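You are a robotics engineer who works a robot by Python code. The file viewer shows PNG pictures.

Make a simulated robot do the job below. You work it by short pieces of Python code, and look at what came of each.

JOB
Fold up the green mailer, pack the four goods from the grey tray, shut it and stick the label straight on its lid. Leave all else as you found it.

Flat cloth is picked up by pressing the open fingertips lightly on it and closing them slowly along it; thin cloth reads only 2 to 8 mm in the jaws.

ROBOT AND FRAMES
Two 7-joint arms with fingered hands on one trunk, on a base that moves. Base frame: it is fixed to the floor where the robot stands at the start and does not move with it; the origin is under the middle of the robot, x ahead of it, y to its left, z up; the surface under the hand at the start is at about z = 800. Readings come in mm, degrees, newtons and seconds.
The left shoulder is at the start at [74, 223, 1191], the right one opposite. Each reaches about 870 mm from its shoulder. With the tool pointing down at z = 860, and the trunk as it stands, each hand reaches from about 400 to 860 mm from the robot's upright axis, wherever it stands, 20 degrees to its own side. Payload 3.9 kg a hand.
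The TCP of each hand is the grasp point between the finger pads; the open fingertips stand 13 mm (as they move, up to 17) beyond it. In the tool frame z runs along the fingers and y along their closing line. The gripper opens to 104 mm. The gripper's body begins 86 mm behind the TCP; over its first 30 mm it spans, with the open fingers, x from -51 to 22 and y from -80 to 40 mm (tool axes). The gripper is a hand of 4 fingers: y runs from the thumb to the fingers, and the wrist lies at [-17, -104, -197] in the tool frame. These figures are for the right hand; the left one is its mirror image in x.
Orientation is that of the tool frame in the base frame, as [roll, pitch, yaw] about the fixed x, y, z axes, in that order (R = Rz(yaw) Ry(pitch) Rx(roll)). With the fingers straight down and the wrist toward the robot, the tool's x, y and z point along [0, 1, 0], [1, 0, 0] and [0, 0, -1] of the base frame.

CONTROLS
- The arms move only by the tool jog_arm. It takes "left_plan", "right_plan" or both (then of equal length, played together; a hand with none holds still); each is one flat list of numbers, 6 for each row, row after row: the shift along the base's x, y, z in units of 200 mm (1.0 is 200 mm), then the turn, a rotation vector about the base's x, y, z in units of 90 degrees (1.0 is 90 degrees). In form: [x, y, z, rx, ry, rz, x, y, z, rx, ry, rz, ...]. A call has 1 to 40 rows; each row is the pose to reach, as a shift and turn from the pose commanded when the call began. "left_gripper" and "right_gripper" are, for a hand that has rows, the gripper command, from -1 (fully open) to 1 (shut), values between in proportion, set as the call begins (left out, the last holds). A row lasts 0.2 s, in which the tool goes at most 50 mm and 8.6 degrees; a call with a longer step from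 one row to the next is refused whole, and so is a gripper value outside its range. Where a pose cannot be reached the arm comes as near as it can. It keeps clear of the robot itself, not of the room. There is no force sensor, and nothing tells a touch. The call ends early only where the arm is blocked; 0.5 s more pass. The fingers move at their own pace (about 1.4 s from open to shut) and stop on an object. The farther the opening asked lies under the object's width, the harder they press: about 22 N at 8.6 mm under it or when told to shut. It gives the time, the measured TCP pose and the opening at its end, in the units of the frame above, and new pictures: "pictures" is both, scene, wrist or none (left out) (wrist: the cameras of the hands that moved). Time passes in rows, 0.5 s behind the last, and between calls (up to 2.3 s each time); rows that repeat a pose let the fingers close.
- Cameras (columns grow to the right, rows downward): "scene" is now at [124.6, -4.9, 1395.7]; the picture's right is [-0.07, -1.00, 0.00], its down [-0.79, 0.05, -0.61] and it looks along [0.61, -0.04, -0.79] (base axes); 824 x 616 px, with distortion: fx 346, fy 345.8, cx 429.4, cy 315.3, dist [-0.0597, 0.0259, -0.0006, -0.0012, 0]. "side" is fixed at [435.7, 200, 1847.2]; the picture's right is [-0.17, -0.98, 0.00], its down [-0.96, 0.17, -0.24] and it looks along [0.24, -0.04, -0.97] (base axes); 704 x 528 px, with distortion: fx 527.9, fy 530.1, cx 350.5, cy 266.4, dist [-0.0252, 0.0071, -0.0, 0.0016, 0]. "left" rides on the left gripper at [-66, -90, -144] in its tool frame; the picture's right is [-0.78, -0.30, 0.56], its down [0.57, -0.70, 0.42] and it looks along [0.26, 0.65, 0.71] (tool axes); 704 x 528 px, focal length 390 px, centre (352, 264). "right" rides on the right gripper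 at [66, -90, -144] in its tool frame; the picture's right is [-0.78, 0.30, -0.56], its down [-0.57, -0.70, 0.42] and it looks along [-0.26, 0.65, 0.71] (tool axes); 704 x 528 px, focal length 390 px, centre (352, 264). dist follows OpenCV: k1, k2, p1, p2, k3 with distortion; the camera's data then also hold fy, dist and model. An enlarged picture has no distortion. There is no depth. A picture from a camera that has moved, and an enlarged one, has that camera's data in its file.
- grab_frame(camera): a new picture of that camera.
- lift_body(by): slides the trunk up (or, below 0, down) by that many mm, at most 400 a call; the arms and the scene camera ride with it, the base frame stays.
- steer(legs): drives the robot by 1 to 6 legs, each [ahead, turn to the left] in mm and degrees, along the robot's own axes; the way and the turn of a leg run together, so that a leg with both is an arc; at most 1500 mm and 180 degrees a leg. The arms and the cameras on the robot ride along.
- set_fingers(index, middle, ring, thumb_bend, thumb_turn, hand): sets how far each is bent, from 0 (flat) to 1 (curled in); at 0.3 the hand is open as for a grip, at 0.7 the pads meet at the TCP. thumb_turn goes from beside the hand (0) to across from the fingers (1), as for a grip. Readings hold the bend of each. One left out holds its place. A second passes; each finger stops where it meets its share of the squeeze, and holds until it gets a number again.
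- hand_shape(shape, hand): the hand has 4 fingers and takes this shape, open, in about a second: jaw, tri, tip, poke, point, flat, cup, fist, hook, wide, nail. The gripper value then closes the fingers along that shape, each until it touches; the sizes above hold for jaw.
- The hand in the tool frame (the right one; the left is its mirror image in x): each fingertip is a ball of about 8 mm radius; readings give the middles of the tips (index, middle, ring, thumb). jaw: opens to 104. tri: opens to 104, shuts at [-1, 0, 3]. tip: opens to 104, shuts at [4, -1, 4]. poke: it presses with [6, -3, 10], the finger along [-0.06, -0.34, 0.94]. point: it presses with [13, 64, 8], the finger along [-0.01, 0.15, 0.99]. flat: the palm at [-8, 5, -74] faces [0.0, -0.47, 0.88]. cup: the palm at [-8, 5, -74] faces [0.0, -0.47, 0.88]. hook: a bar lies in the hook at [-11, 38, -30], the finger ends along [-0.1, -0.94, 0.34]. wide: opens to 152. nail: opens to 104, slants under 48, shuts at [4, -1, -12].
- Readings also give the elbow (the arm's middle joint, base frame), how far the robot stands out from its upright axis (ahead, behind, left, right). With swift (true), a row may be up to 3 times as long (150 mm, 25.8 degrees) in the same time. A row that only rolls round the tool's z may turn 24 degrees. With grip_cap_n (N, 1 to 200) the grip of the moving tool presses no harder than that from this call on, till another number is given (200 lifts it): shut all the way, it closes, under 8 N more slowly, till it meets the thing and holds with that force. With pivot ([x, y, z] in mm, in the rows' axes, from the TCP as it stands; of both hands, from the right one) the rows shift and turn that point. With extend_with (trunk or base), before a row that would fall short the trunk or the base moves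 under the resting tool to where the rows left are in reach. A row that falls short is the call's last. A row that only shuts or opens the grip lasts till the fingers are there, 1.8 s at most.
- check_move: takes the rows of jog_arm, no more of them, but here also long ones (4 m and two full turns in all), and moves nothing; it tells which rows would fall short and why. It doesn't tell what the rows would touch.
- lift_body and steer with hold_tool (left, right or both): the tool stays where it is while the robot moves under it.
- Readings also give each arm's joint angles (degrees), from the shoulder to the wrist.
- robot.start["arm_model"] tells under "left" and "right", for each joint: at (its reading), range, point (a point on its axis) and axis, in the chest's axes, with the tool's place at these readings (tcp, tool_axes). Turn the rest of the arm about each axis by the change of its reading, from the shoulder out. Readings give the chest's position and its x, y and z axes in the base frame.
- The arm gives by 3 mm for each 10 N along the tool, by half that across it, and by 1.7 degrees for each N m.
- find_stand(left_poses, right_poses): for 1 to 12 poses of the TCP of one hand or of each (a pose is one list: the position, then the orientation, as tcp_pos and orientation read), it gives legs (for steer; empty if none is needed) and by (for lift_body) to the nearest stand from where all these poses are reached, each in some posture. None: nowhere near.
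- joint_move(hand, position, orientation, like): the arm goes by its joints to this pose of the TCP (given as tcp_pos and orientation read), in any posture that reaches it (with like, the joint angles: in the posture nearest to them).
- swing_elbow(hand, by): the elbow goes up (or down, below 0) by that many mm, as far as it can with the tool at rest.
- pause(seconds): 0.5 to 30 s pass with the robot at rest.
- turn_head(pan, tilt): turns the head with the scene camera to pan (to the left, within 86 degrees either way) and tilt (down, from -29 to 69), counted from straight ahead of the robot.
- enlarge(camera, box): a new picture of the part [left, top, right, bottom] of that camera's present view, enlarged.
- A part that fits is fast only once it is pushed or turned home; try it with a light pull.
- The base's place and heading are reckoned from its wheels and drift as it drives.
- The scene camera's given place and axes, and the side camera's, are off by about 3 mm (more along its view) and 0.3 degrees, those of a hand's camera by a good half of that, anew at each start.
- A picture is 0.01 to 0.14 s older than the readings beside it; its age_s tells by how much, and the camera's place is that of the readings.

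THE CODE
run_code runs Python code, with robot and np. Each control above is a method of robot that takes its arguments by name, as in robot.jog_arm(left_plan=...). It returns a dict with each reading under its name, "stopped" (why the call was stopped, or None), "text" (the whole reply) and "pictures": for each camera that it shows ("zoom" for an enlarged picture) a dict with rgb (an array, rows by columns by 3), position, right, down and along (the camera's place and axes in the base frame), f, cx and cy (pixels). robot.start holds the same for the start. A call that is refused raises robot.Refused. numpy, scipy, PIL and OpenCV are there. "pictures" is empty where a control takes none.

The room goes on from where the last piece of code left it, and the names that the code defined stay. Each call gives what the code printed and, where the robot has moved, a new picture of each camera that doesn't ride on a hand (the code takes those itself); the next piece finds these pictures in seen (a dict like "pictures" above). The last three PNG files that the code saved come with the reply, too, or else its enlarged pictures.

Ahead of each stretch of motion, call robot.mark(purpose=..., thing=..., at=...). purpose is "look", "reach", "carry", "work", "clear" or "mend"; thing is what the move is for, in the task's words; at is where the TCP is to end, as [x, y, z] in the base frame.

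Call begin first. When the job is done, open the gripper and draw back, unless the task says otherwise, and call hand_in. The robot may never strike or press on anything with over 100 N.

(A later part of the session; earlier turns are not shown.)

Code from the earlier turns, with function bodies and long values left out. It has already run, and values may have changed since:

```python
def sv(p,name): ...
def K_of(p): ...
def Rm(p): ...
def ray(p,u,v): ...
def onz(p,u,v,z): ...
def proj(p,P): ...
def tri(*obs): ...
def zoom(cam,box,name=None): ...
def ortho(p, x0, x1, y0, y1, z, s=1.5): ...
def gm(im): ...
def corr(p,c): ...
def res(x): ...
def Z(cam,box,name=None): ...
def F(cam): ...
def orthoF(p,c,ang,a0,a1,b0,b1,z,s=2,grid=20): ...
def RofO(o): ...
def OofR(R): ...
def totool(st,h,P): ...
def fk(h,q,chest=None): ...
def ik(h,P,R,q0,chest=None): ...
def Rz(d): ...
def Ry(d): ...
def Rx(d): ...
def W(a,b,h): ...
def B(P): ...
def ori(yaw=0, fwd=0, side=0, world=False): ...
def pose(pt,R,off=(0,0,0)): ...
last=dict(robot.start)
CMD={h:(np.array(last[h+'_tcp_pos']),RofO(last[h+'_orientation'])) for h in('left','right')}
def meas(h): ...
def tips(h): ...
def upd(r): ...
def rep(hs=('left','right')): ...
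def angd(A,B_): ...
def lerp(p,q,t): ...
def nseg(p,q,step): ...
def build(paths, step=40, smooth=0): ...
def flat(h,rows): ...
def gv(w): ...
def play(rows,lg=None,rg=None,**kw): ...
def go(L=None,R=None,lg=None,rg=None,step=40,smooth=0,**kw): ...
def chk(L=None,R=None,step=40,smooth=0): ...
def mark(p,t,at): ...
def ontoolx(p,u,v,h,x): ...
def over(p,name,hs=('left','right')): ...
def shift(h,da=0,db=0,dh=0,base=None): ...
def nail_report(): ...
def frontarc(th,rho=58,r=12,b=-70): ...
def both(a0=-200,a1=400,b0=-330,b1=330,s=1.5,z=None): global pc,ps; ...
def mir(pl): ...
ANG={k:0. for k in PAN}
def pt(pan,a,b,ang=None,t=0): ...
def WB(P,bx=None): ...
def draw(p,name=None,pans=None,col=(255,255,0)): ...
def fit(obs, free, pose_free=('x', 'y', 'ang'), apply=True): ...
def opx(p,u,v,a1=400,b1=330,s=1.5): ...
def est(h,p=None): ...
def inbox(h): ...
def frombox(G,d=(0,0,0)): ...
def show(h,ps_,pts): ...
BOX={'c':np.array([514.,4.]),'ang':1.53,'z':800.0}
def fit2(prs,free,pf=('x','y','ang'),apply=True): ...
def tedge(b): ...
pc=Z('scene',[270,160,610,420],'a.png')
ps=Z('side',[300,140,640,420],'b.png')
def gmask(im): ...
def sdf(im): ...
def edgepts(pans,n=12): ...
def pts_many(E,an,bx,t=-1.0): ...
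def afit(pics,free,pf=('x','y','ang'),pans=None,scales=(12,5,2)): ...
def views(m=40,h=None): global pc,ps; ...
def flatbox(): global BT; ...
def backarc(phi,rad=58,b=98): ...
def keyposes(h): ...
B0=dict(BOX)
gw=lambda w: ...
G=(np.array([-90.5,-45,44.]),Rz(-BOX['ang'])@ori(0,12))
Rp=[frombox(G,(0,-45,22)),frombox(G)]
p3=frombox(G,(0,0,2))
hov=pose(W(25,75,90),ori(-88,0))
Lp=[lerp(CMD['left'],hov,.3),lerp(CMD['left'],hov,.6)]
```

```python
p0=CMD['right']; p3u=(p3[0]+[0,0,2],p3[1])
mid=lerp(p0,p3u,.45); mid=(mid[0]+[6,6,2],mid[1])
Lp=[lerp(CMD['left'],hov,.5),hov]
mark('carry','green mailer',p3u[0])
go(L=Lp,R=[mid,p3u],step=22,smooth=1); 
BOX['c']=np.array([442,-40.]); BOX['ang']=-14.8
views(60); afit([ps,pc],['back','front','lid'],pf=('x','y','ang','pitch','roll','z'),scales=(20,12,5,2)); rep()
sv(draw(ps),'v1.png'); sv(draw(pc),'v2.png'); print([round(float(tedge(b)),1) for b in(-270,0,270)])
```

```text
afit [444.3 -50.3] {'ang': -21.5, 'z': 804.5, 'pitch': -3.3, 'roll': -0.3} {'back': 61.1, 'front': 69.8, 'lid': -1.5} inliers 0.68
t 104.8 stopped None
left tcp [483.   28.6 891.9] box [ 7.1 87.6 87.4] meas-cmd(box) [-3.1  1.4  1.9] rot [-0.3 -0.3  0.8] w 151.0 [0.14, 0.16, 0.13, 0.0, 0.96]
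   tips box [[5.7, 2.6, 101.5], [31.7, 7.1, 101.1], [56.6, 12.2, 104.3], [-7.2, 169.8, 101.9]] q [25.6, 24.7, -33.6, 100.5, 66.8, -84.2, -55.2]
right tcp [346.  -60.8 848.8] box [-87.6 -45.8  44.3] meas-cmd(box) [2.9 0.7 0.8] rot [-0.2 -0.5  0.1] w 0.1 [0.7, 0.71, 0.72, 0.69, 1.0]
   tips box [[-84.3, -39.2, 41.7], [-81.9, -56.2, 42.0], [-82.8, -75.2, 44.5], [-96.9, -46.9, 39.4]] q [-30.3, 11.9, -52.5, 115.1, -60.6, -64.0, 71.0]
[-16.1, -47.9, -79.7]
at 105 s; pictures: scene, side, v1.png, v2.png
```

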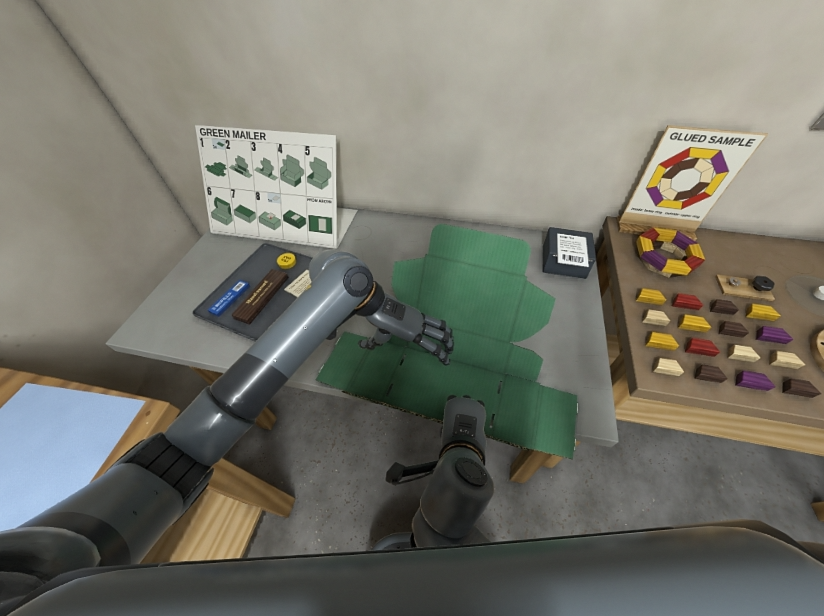

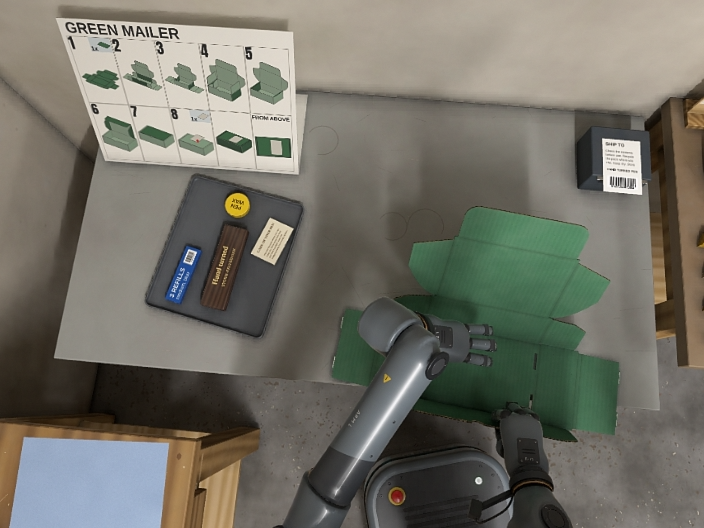

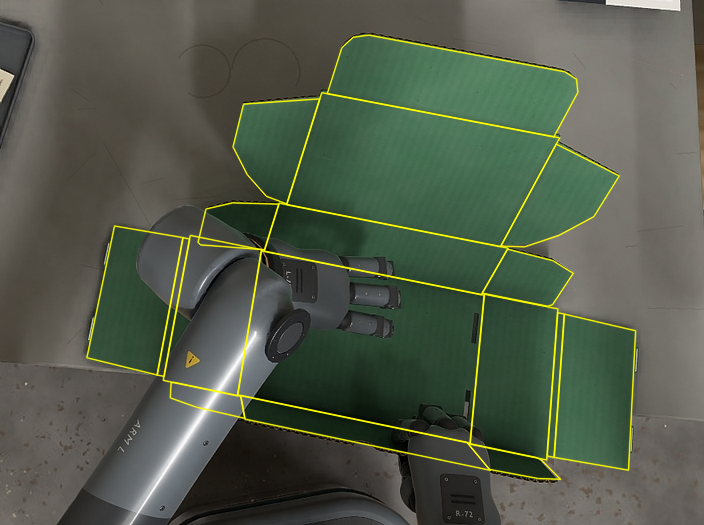

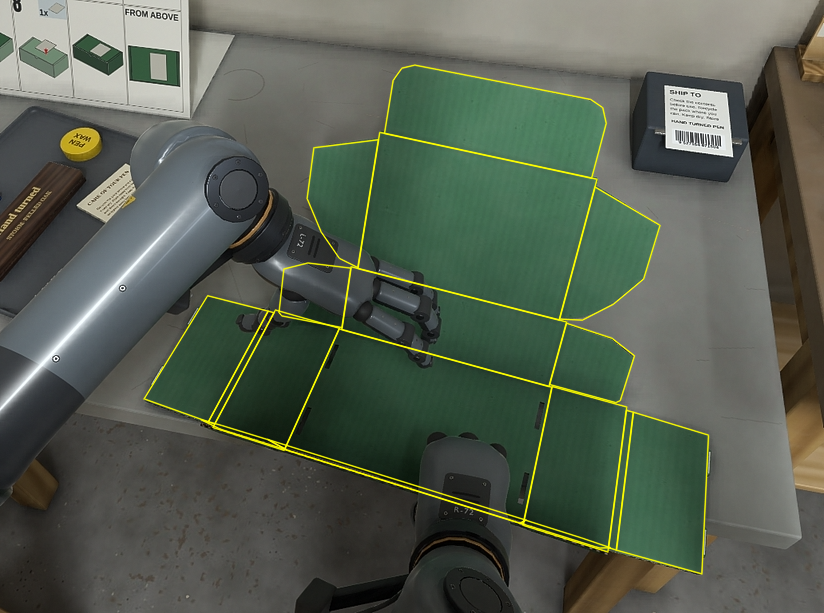

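```python
flatbox(); BOX['c']=np.array([442,-40.]); BOX['ang']=-14.8
P,R=CMD['right']
r1=(P+[-1,-2,0],Rz(7)@R); r2=(P+[-2,-4,-5],Rz(11)@R)
l1=pose(W(24,72,55),ori(-88,0)); l2=pose(W(24,70,22),ori(-88,0))
mark('carry','green mailer',r2[0])
go(L=[l1,l2],R=[r1,r2],step=20,smooth=1)
views(60); afit([ps,pc],['back','front','lid'],pf=('x','y','ang','pitch','roll','z'),scales=(20,12,5,2)); rep()
sv(draw(ps),'v1.png'); sv(draw(pc),'v2.png'); print([round(float(tedge(b)),1) for b in(-270,0,270)])
```

```text
afit [437.7 -39.5] {'ang': -12.8, 'z': 802.0, 'pitch': -1.6, 'roll': -0.3} {'back': 60.8, 'front': 71.1, 'lid': -1.6} inliers 0.65
t 106.0 stopped None
left tcp [479.5  24.4 824.6] box [26.6 71.6 22.6] meas-cmd(box) [-4.1  2.   2.6] rot [-0.3 -0.1  0.7] w 151.0 [0.14, 0.16, 0.13, 0.0, 0.96]
   tips box [[12.3, -12.2, 36.8], [38.7, -11.7, 36.3], [64.0, -10.5, 39.5], [25.0, 155.1, 36.9]] q [23.9, 22.3, -37.4, 91.7, 64.7, -77.3, -61.8]
right tcp [342.1 -63.5 843.9] box [-87.9 -44.6  41.9] meas-cmd(box) [0.9 1.1 0.9] rot [-0.2 -0.3 -0.1] w 0.1 [0.7, 0.71, 0.72, 0.69, 1.0]
   tips box [[-83.6, -37.6, 38.5], [-81.8, -54.8, 39.6], [-82.8, -73.1, 42.5], [-97.1, -46.1, 37.0]] q [-30.0, 19.1, -51.8, 118.6, -53.8, -56.6, 64.8]
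[-47.7, -38.4, -29.2]
at 106 s; pictures: scene, side, v1.png, v2.png
```

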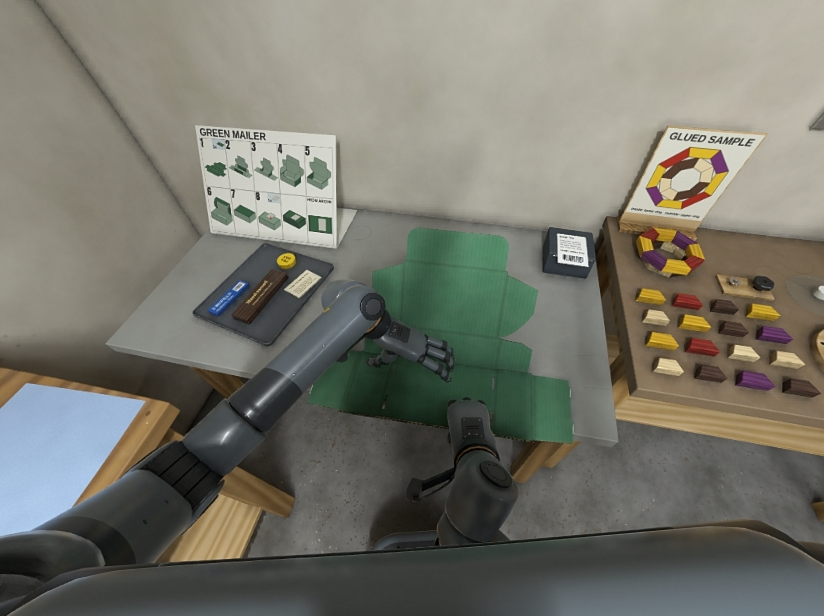

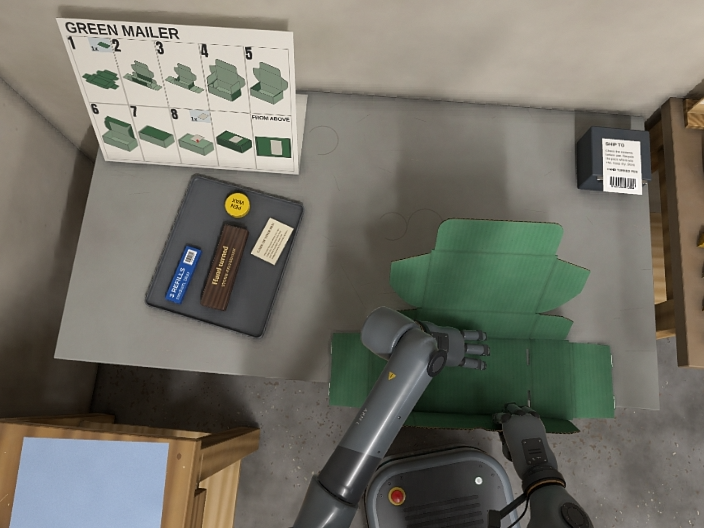

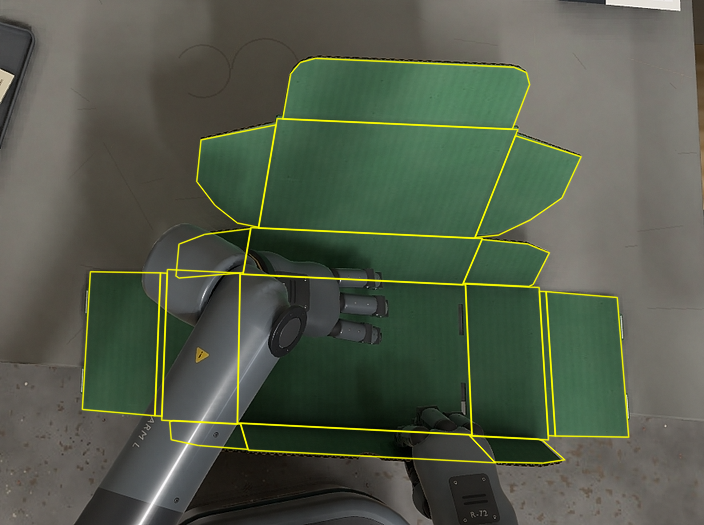

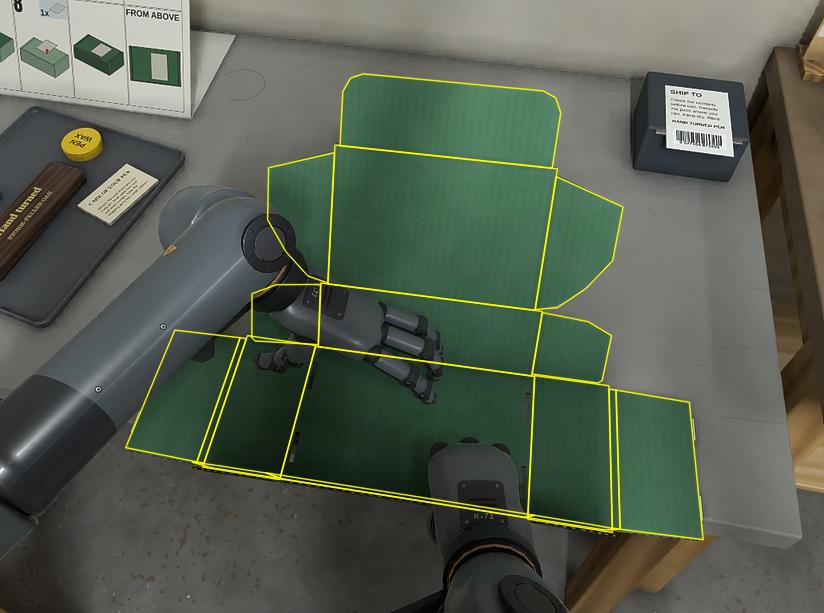

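```python
flatbox()
RT=np.array([0,-37,2.])
def farc(th,b=-62,rho=62,off=9.5):
    t=np.radians(th); return W(-75-rho*np.cos(t)-off*np.sin(t),b,-1.5+rho*np.sin(t)-off*np.cos(t))
Rw=ori(0,12)
r1=pose(farc(70,off=13),Rw,RT)
l1=pose(W(29,69,2),ori(-90,-1)); l2=pose(W(29,69,-15),ori(-90,-2))
mark('reach','green mailer floor and front wall',l2[0])
go(L=[lerp(CMD['left'],l1,.5),l1,lerp(l1,l2,.55),l2],R=[CMD['right'],CMD['right'],lerp(CMD['right'],r1,.5),r1],rg=gw(58),step=25); rep(); print(last['right_fingertips'])
views(60); afit([ps,pc],['back','front','lid'])
sv(draw(ps),'v1.png'); sv(draw(pc),'v2.png'); print([round(float(tedge(b)),1) for b in(-270,0,270)])
```

```text
t 108.0 stopped None
left tcp [481.5  22.1 796.2] box [29.  69.8 -3.8] meas-cmd(box) [ 0.   0.8 11.2] rot [-2.3 -0.3  0.7] w 152.0 [0.14, 0.14, 0.13, 0.0, 0.96]
   tips box [[15.4, -11.9, 11.4], [41.3, -15.8, 11.6], [66.3, -12.3, 13.4], [26.5, 154.5, 10.8]] q [24.0, 20.8, -39.0, 86.9, 63.8, -74.0, -64.9]
right tcp [354.8 -82.6 860.7] box [-71.3 -60.4  60.7] meas-cmd(box) [ 1.4  1.6 -1.3] rot [-0.2 -0.3  0. ] w 57.0 [0.47, 0.48, 0.48, 0.49, 1.0]
   tips box [[-34.4, -50.6, 64.8], [-34.5, -71.9, 64.7], [-34.9, -93.7, 68.4], [-108.1, -59.9, 50.1]] q [-30.1, 15.2, -49.8, 119.9, -55.1, -62.9, 66.2]
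[[9.8, 36.9, 3.8], [-11.5, 36.8, 4.0], [-33.3, 37.2, 0.3], [0.6, -38.2, 2.5]]
afit [439.4 -43.7] {'ang': -11.1, 'z': 800.0, 'pitch': 0.0, 'roll': 0.0} {'back': 57.4, 'front': 70.2, 'lid': -1.5} inliers 0.66
[-58.7, -41.2, -23.8]
at 108 s; pictures: scene, side, v1.png, v2.png
```

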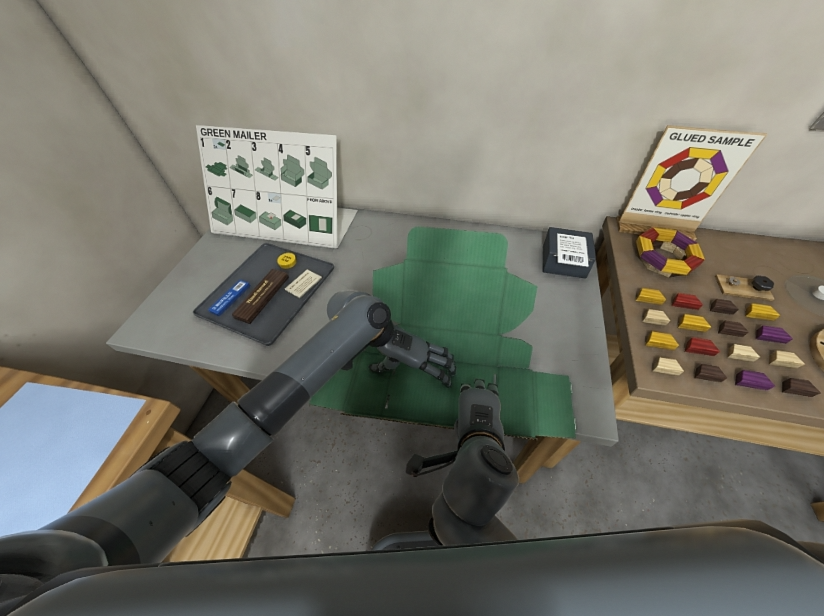

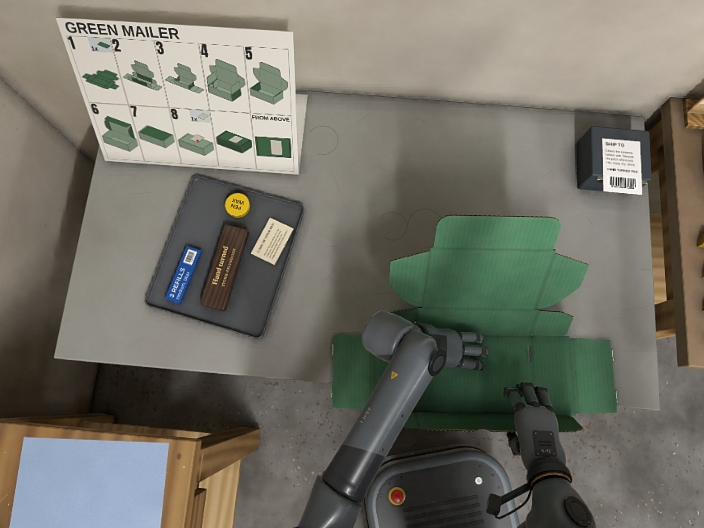

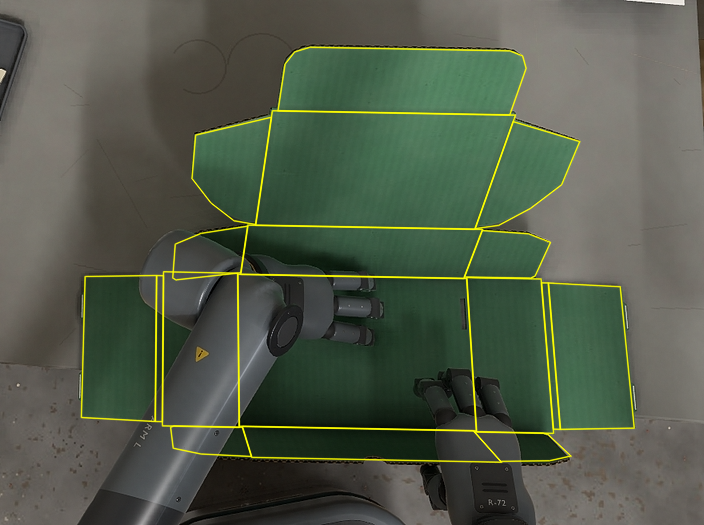

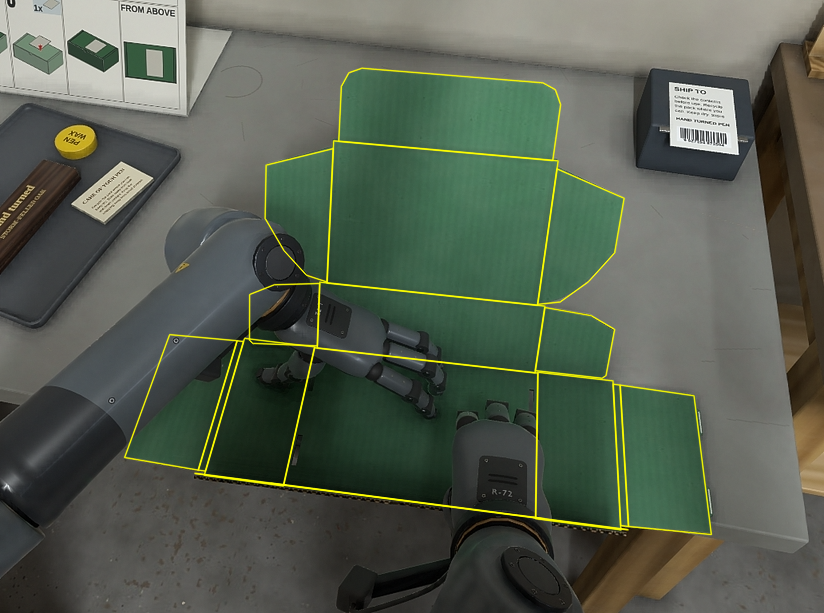

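```python
RT=np.array([0.6,-38,2.5]); Rw=ori(0,12)
Rp=[pose(farc(t,b=-58),Rw,RT) for t in (78,95,113,131,148)]
chk(R=Rp+[pose(farc(176,b=-58),Rw,RT)])
mark('work','green mailer front wall',Rp[-1][0])
go(R=Rp,step=25); 
views(60); ANG['front']=143.; afit([ps,pc],['back','front','lid']); rep()
sv(draw(ps),'v1.png'); sv(draw(pc),'v2.png'); sv(draw(F('right')),'v3.png')
```

```text
6 rows: every row is in reach
right fingertips at the last pose, as now bent (base frame): [[489.0, -103.0, 827.0], [485.0, -123.0, 827.0], [480.0, -145.0, 831.0], [415.0, -98.0, 812.0]]
afit [439.5 -44.2] {'ang': -11.0, 'z': 800.0, 'pitch': 0.0, 'roll': 0.0} {'back': 57.5, 'front': 139.2, 'lid': -1.5} inliers 0.54
t 109.5 stopped None
left tcp [479.8  20.7 796.4] box [27.2 71.4 -3.6] meas-cmd(box) [-1.3 -0.9 11.4] rot [-2.2 -0.4  0.9] w 151.9 [0.14, 0.15, 0.13, 0.0, 0.96]
   tips box [[10.2, -11.4, 11.9], [36.6, -13.9, 9.7], [62.1, -11.7, 13.5], [30.1, 155.7, 10.3]] q [24.0, 20.7, -39.0, 86.7, 63.8, -73.7, -64.8]
right tcp [ 432.9 -101.5  854.1] box [  4.4 -57.5  54.1] meas-cmd(box) [-4.5  0.6  4.3] rot [-0.1  0.2  0.2] w 62.1 [0.47, 0.48, 0.48, 0.45, 0.99]
   tips box [[41.3, -47.6, 57.9], [41.3, -68.9, 57.7], [41.0, -90.7, 61.5], [-39.7, -58.4, 42.8]] q [-18.1, 12.4, -41.7, 113.7, -41.6, -61.9, 58.2]
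at 110 s; pictures: scene, side, v1.png, v2.png, v3.png
```

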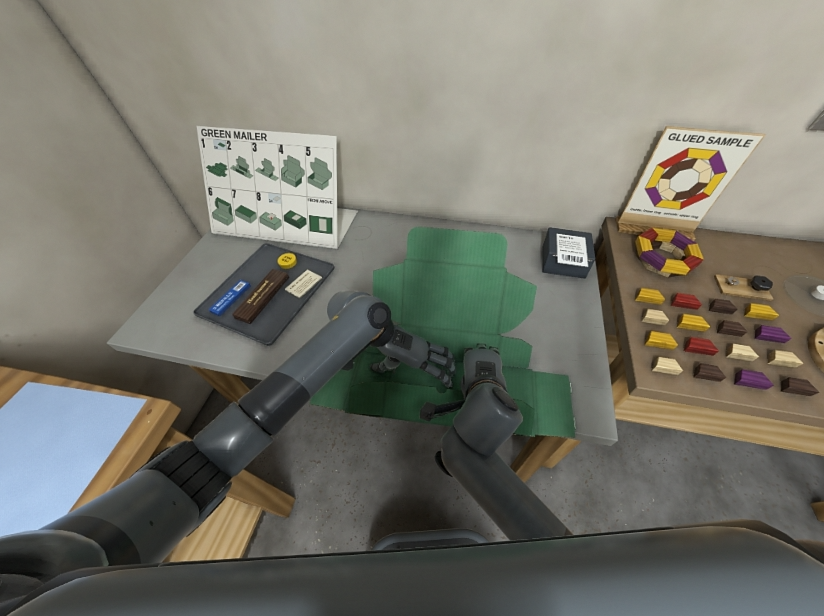

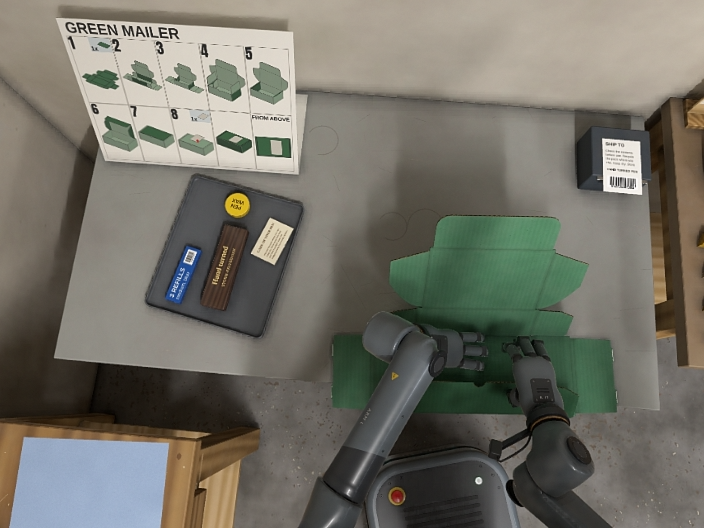

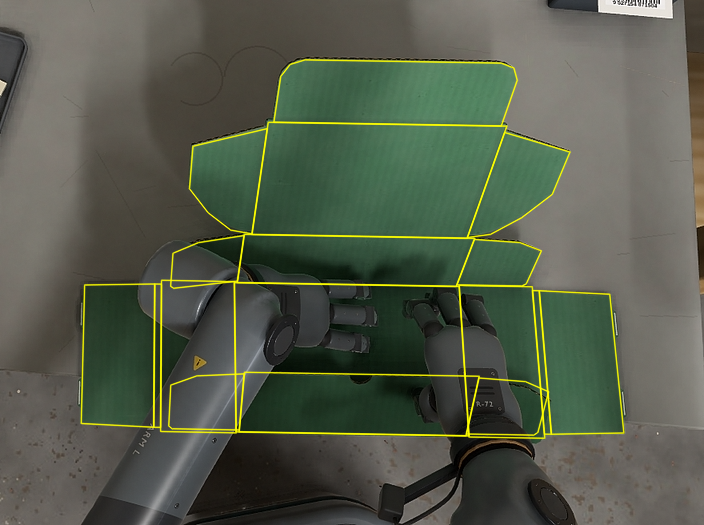

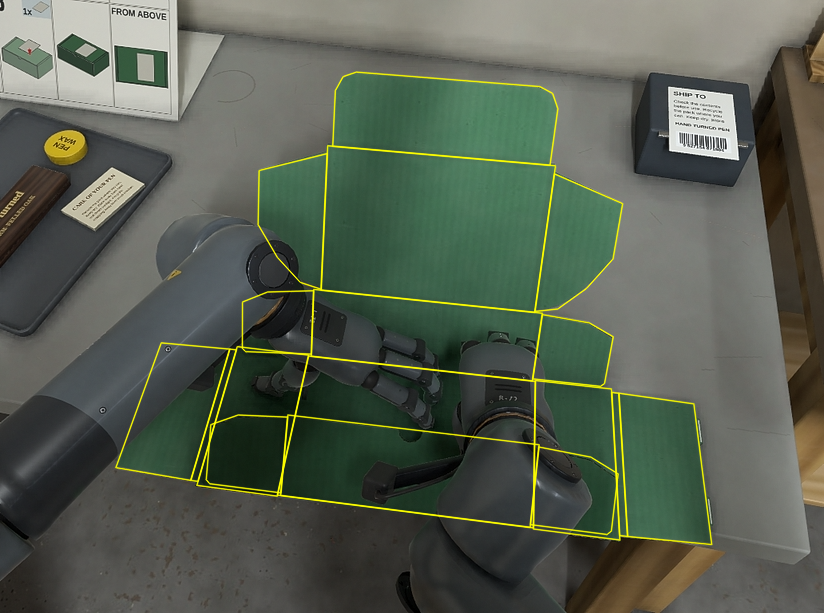

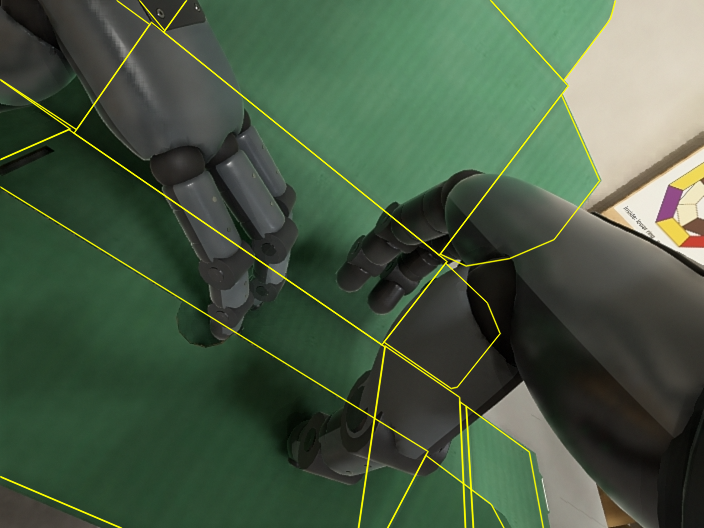

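```python
ph0=F('right'); s0=Z('side',[420,340,600,440])
Rp=[pose(farc(161,b=-58,rho=64),Rw,RT)]
go(R=Rp,step=8); rep()
ph1=F('right'); s1=Z('side',[420,340,600,440])
sv(np.vstack([s0['rgb'],s1['rgb']]),'v1.png'); sv(np.hstack([ph0['rgb'],ph1['rgb']]),'v3.png')
```

```text
t 110.4 stopped None
left tcp [480.6  19.9 796.8] box [28.1 70.8 -3.2] meas-cmd(box) [-0.4 -1.5 11.8] rot [-2.4 -0.6  1.4] w 152.0 [0.13, 0.16, 0.13, 0.0, 0.96]
   tips box [[11.8, -12.1, 12.4], [38.3, -12.6, 10.7], [63.7, -12.0, 14.2], [28.1, 155.1, 11.3]] q [24.1, 20.5, -39.0, 86.4, 63.7, -73.4, -64.6]
right tcp [ 439.6 -101.8  848.6] box [ 11.1 -56.5  48.6] meas-cmd(box) [-8.   2.2  9.9] rot [0.4 1.1 0.5] w 63.5 [0.47, 0.48, 0.48, 0.44, 1.0]
   tips box [[48.0, -46.4, 51.8], [48.1, -67.7, 51.5], [47.9, -89.6, 55.2], [-33.2, -58.5, 38.4]] q [-16.5, 11.7, -40.7, 112.3, -39.1, -62.2, 56.9]
at 110 s; pictures: scene, side, v1.png, v3.png
```

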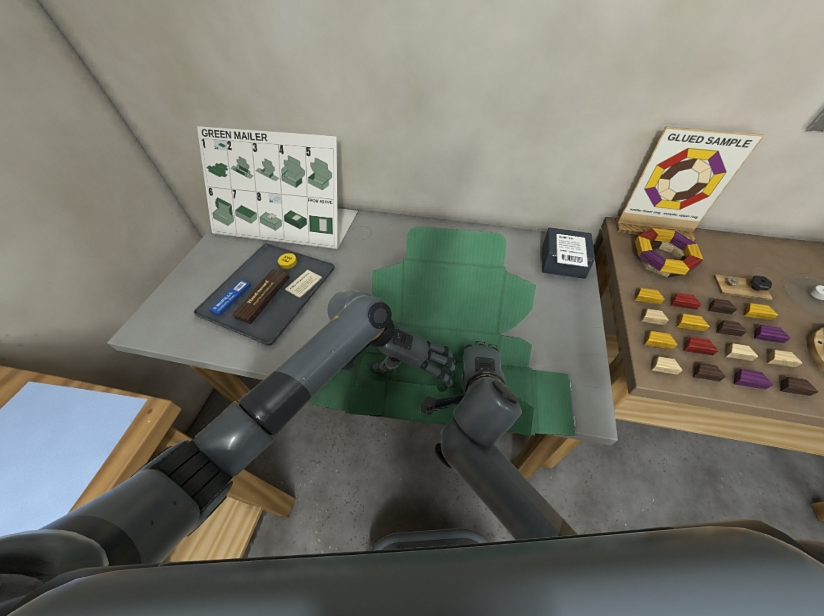

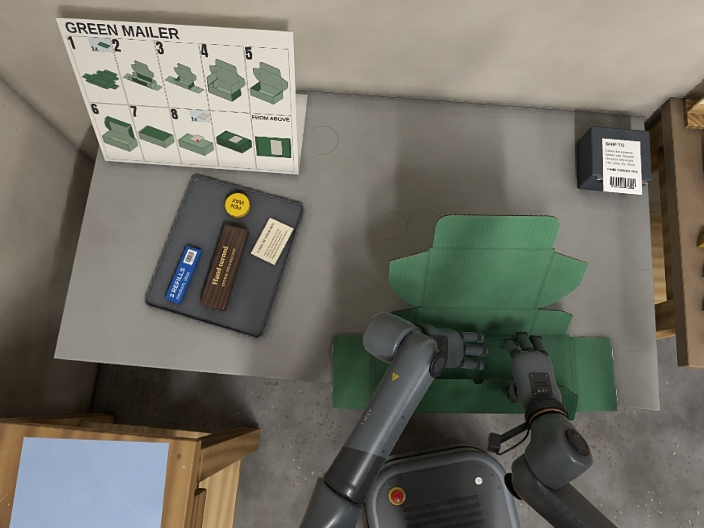

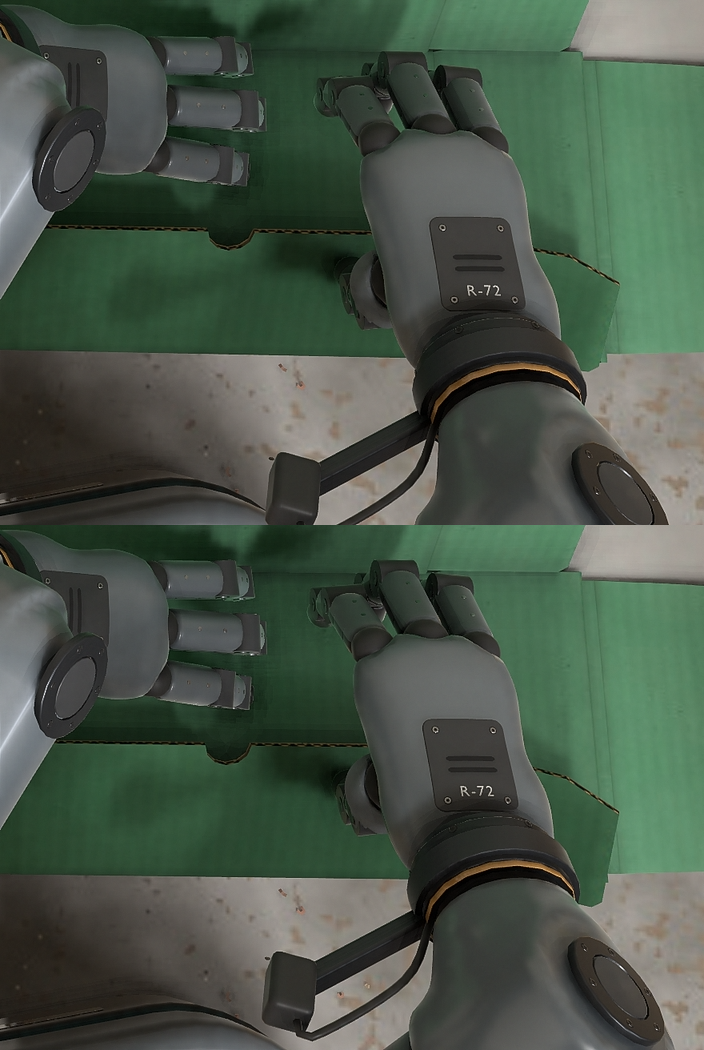

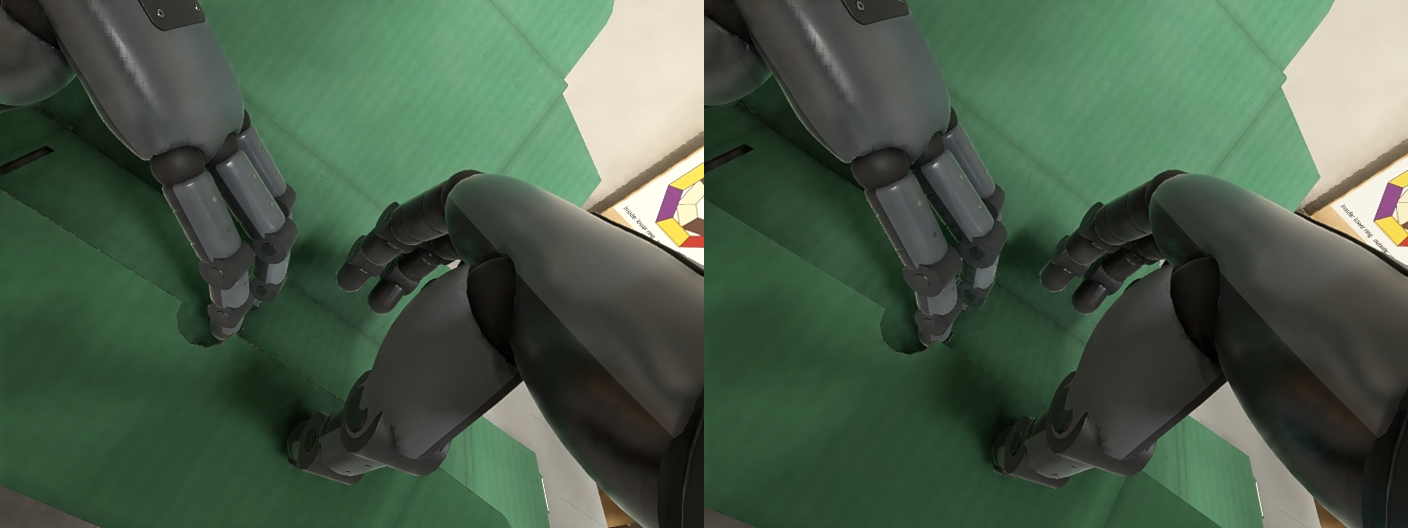

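```python
T=lambda a,b,h,R=None,st_=None: pose(W(a,b,h),Rw if R is None else R,RT)+((st_,) if st_ else ())
Rp=[pose(farc(132,b=-58),Rw,RT),pose(farc(103,b=-60),Rw,RT),pose(farc(76,b=-72),Rw,RT),T(-114,-118,48),T(-110,-160,40,ori(8,10))]
Rq=[T(-87,-167,42,ori(8,10),26),T(-62,-157,47,ori(8,10),26),T(-44,-135,51,ori(8,10),26),T(-37,-108,52,ori(8,10),26)]
chk(R=Rp+Rq,step=48)
mark('reach','green mailer right front ear',Rp[-1][0])
go(R=Rp,step=48,smooth=0)
views(60); ANG['front']=71.; afit([ps,pc],['back','front','lid']); rep()
sv(draw(ps),'v1.png'); sv(draw(pc),'v2.png')
```

```text
14 rows: every row is in reach
right fingertips at the last pose, as now bent (base frame): [[457.0, -137.0, 864.0], [456.0, -158.0, 864.0], [454.0, -180.0, 868.0], [375.0, -145.0, 851.0]]
afit [444.8 -45.6] {'ang': -8.9, 'z': 800.0, 'pitch': 0.0, 'roll': 0.0} {'back': 57.5, 'front': 77.6, 'lid': -1.8} inliers 0.58
t 112.5 stopped None
left tcp [482.1  18.8 796.2] box [26.9 69.4 -3.8] meas-cmd(box) [ 1.2 -2.4 11.2] rot [-2.7 -0.5  1.3] w 152.3 [0.13, 0.16, 0.13, 0.0, 0.96]
   tips box [[7.5, -12.7, 12.3], [33.9, -14.2, 10.5], [59.3, -14.5, 14.0], [30.1, 153.7, 10.3]] q [23.9, 20.6, -38.8, 86.8, 63.9, -73.5, -64.6]
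right tcp [ 337.8 -182.4  850.5] box [ -84.4 -151.7   50.5] meas-cmd(box) [-0.2  0.4  1.4] rot [-0.1 -0.5 -0. ] w 57.6 [0.47, 0.48, 0.48, 0.48, 1.0]
   tips box [[-48.7, -138.1, 53.5], [-46.5, -159.3, 53.3], [-44.6, -181.0, 57.0], [-121.7, -155.5, 40.7]] q [-37.5, 35.4, -36.7, 129.8, -37.0, -47.6, 60.9]
at 112 s; pictures: scene, side, v1.png, v2.png
```

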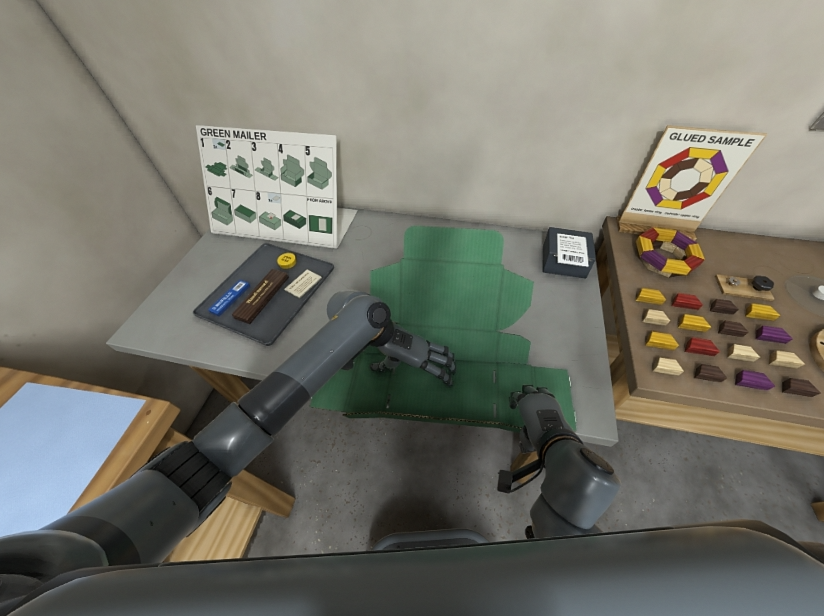

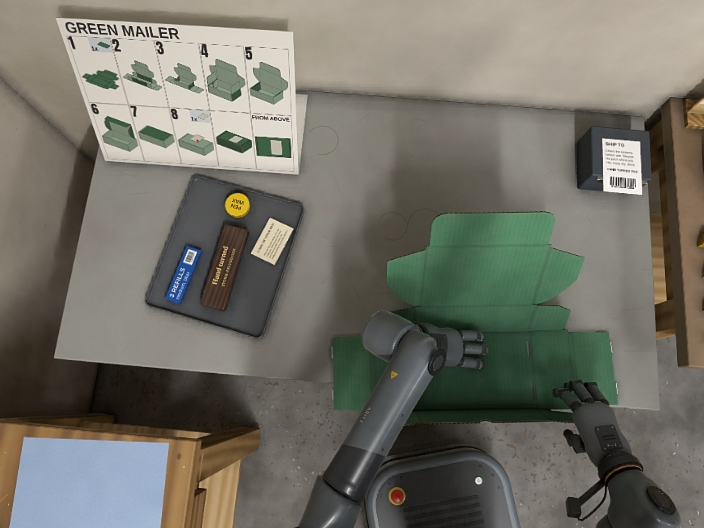

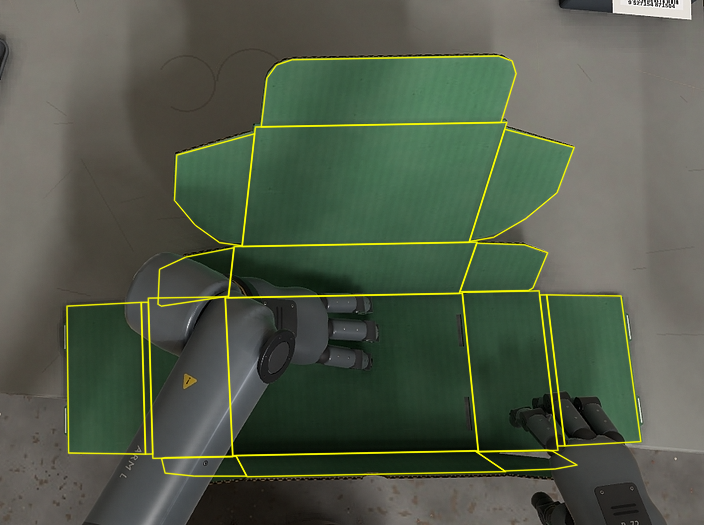

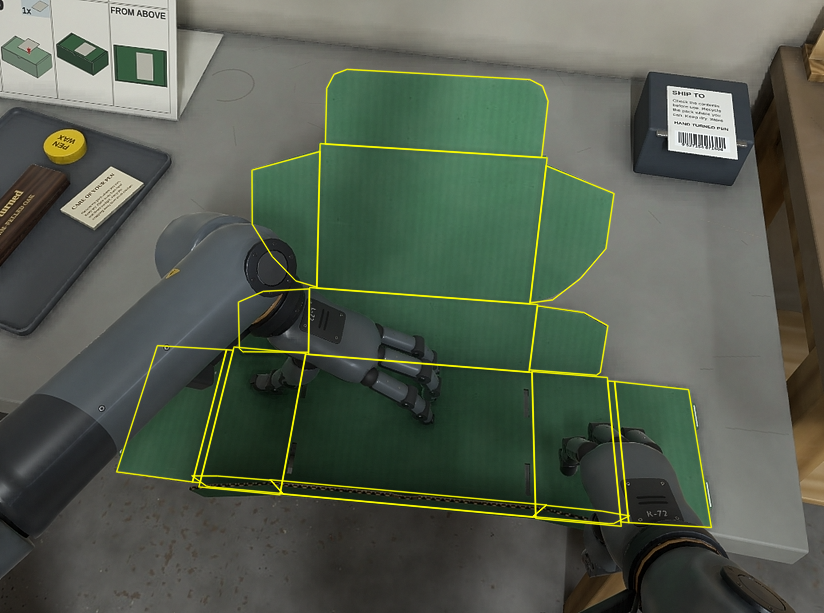

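```python
ANG['front']=76.
Ra=ori(10,10)
Rq=[T(-100,-166,41,Ra,30),T(-78,-166,43,Ra,30),T(-55,-157,47,Ra,30),T(-38,-135,50,Ra,30),T(-32,-107,50,Ra,30)]
mark('work','green mailer right front ear',Rq[-1][0])
go(R=Rq); 
views(60); ANG['eFR']=110.; afit([ps,pc],['back','front','lid','eFR']); rep()
sv(draw(ps),'v1.png'); sv(draw(pc),'v2.png'); sv(draw(F('right')),'v3.png')
```

```text
afit [444.5 -45.5] {'ang': -9.0, 'z': 800.0, 'pitch': 0.0, 'roll': 0.0} {'back': 57.4, 'front': 84.5, 'lid': -1.7, 'eFR': 103.6} inliers 0.57
t 113.9 stopped None
left tcp [482.3  18.9 796.3] box [27.3 69.5 -3.7] meas-cmd(box) [ 1.4 -2.3 11.3] rot [-2.6 -0.5  1.2] w 151.8 [0.13, 0.16, 0.13, 0.0, 0.96]
   tips box [[7.8, -12.7, 12.2], [34.2, -14.2, 10.5], [59.6, -14.6, 13.9], [30.6, 153.8, 10.5]] q [24.0, 20.6, -38.8, 86.7, 63.9, -73.5, -64.7]
right tcp [ 434.  -147.3  860.8] box [   5.4 -102.2   60.8] meas-cmd(box) [ 0.6 -0.9  1.7] rot [-0.3 -0.2  0.3] w 57.2 [0.47, 0.48, 0.48, 0.49, 1.0]
   tips box [[40.0, -85.9, 63.5], [43.8, -106.8, 63.4], [47.5, -128.3, 67.3], [-29.9, -109.6, 51.6]] q [-15.2, 32.4, -39.6, 122.7, -21.9, -56.9, 53.3]
at 114 s; pictures: scene, side, v1.png, v2.png, v3.png
```

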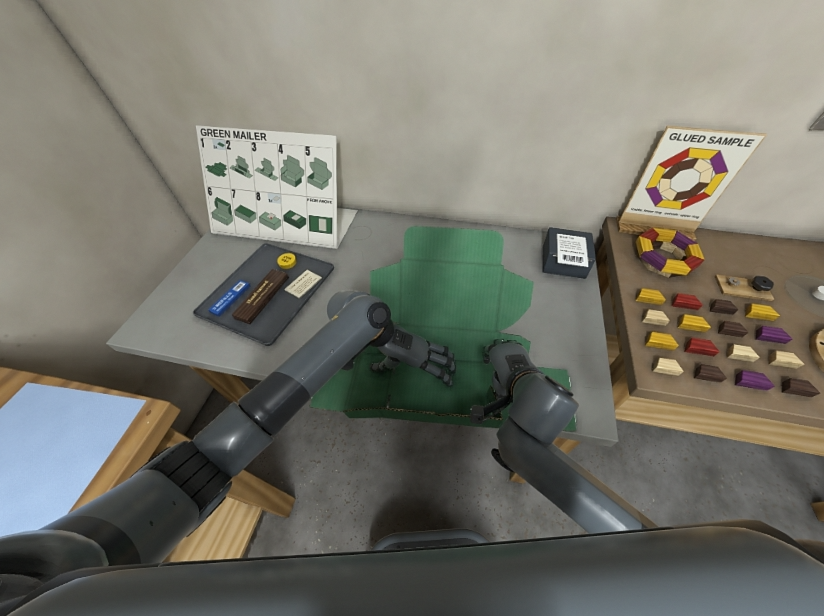

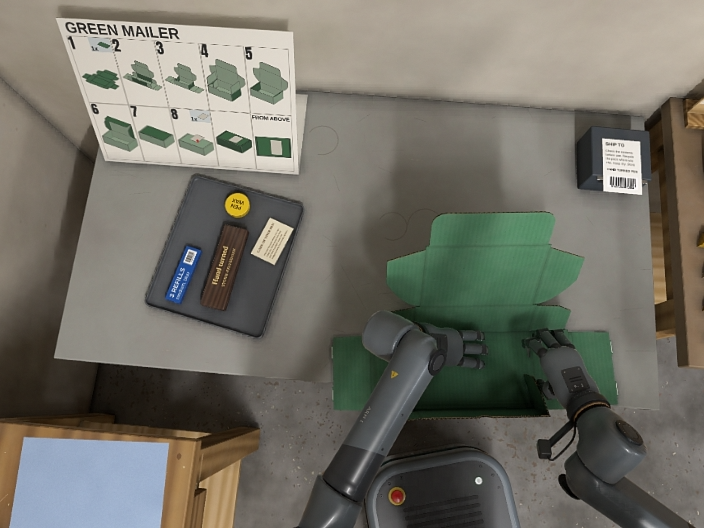

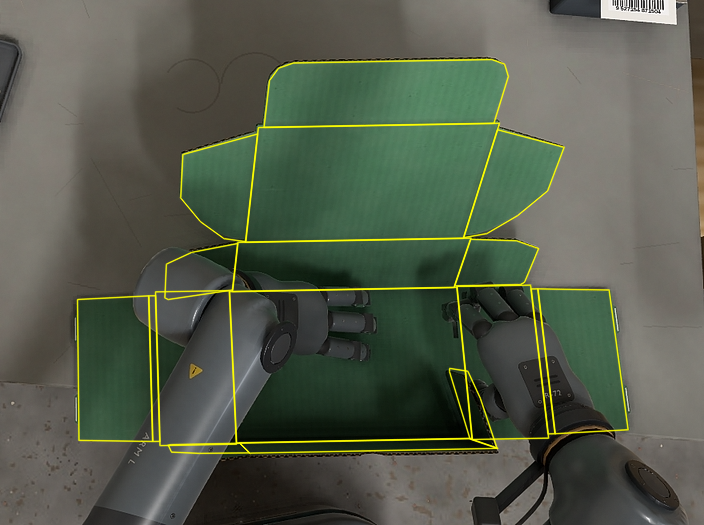

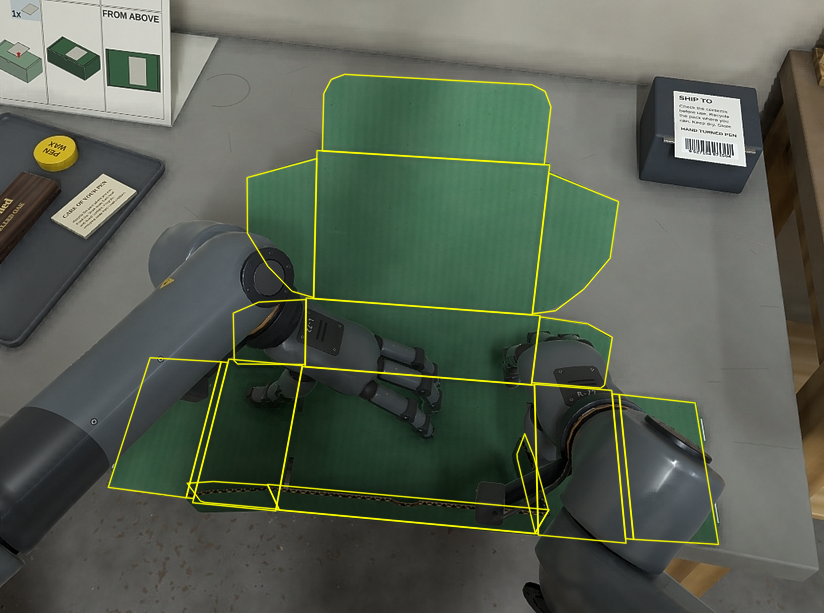

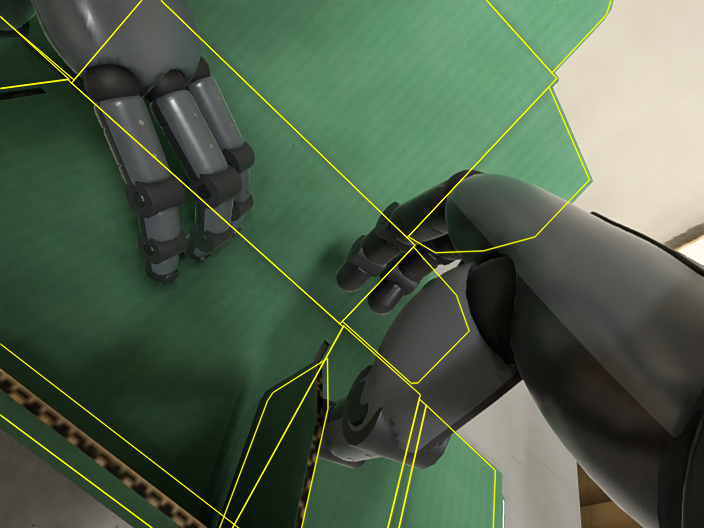

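```python
RI=np.array([11.5,53,3.5]); LTH=np.array([0,-84,-14.])
I=lambda a,b,h,R,st_=None: pose(W(a,b,h),R,RI)+((st_,) if st_ else ())
Rb=ori(42,8)
Rp=[T(-24,-150,60,ori(18,10)),I(92,-172,84,ori(34,8)),I(124,-174,80,Rb),I(125,-170,43,Rb,25),I(104,-173,43,Rb,12),I(83,-177,43,Rb,12)]
th=CMD['left'][0]+CMD['left'][1]@LTH; tb=B(th); print(tb)
L0=CMD['left']; L1=pose(W(tb[0],tb[1],4),ori(-92,7),LTH); L2=pose(W(tb[0],tb[1],4),ori(-97,7),LTH); L3=pose(W(tb[0],tb[1],4),ori(-101,7),LTH)
Lp=[L0,L0,L0,L1,L2,L3]
chk(L=Lp,R=Rp)
mark('reach','green mailer right back ear',Rp[3][0])
go(L=Lp[:4],R=Rp[:4],rg=gw(90))
views(60); ANG['eFR']=55.; ANG['front']=76.; afit([ps,pc],['back','front','lid','eFR']); rep()
sv(draw(ps),'v1.png'); sv(draw(pc),'v2.png'); sv(draw(F('right')),'v3.png')
```

```text
[ 31.52044311 155.03709639   1.9230293 ]
11 rows: every row is in reach
left fingertips at the last pose, as now bent (base frame): [[429.0, -47.0, 826.0], [453.0, -56.0, 824.0], [478.0, -64.0, 828.0], [498.0, 105.0, 806.0]]
right fingertips at the last pose, as now bent (base frame): [[487.0, -243.0, 840.0], [498.0, -260.0, 840.0], [509.0, -279.0, 845.0], [431.0, -292.0, 831.0]]
afit [444.7 -45.3] {'ang': -8.9, 'z': 800.0, 'pitch': 0.0, 'roll': 0.0} {'back': 57.4, 'front': 78.2, 'lid': -1.5, 'eFR': 50.1} inliers 0.66
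t 116.6 stopped None
left tcp [482.8  19.7 805. ] box [27.6 70.2  5. ] meas-cmd(box) [-0.9  0.4  4.7] rot [ 1.  -0.5  0.4] w 151.9 [0.13, 0.16, 0.13, 0.0, 0.96]
   tips box [[9.7, -10.4, 29.0], [36.1, -11.7, 27.0], [61.6, -11.4, 30.0], [30.2, 154.6, 11.1]] q [22.7, 21.0, -35.3, 86.7, 69.3, -73.6, -67.7]
right tcp [ 504.4 -269.8  838.9] box [  93.8 -212.5   38.9] meas-cmd(box) [ 0.7  1.8 -0.2] rot [-0.1  0.1 -0.1] w 91.7 [0.35, 0.35, 0.36, 0.34, 0.98]
   tips box [[124.4, -169.4, 42.3], [140.5, -185.5, 42.9], [154.5, -203.8, 45.8], [54.2, -248.6, 28.5]] q [6.3, 70.3, -44.8, 110.8, 40.8, -20.4, 18.2]
at 117 s; pictures: scene, side, v1.png, v2.png, v3.png
```

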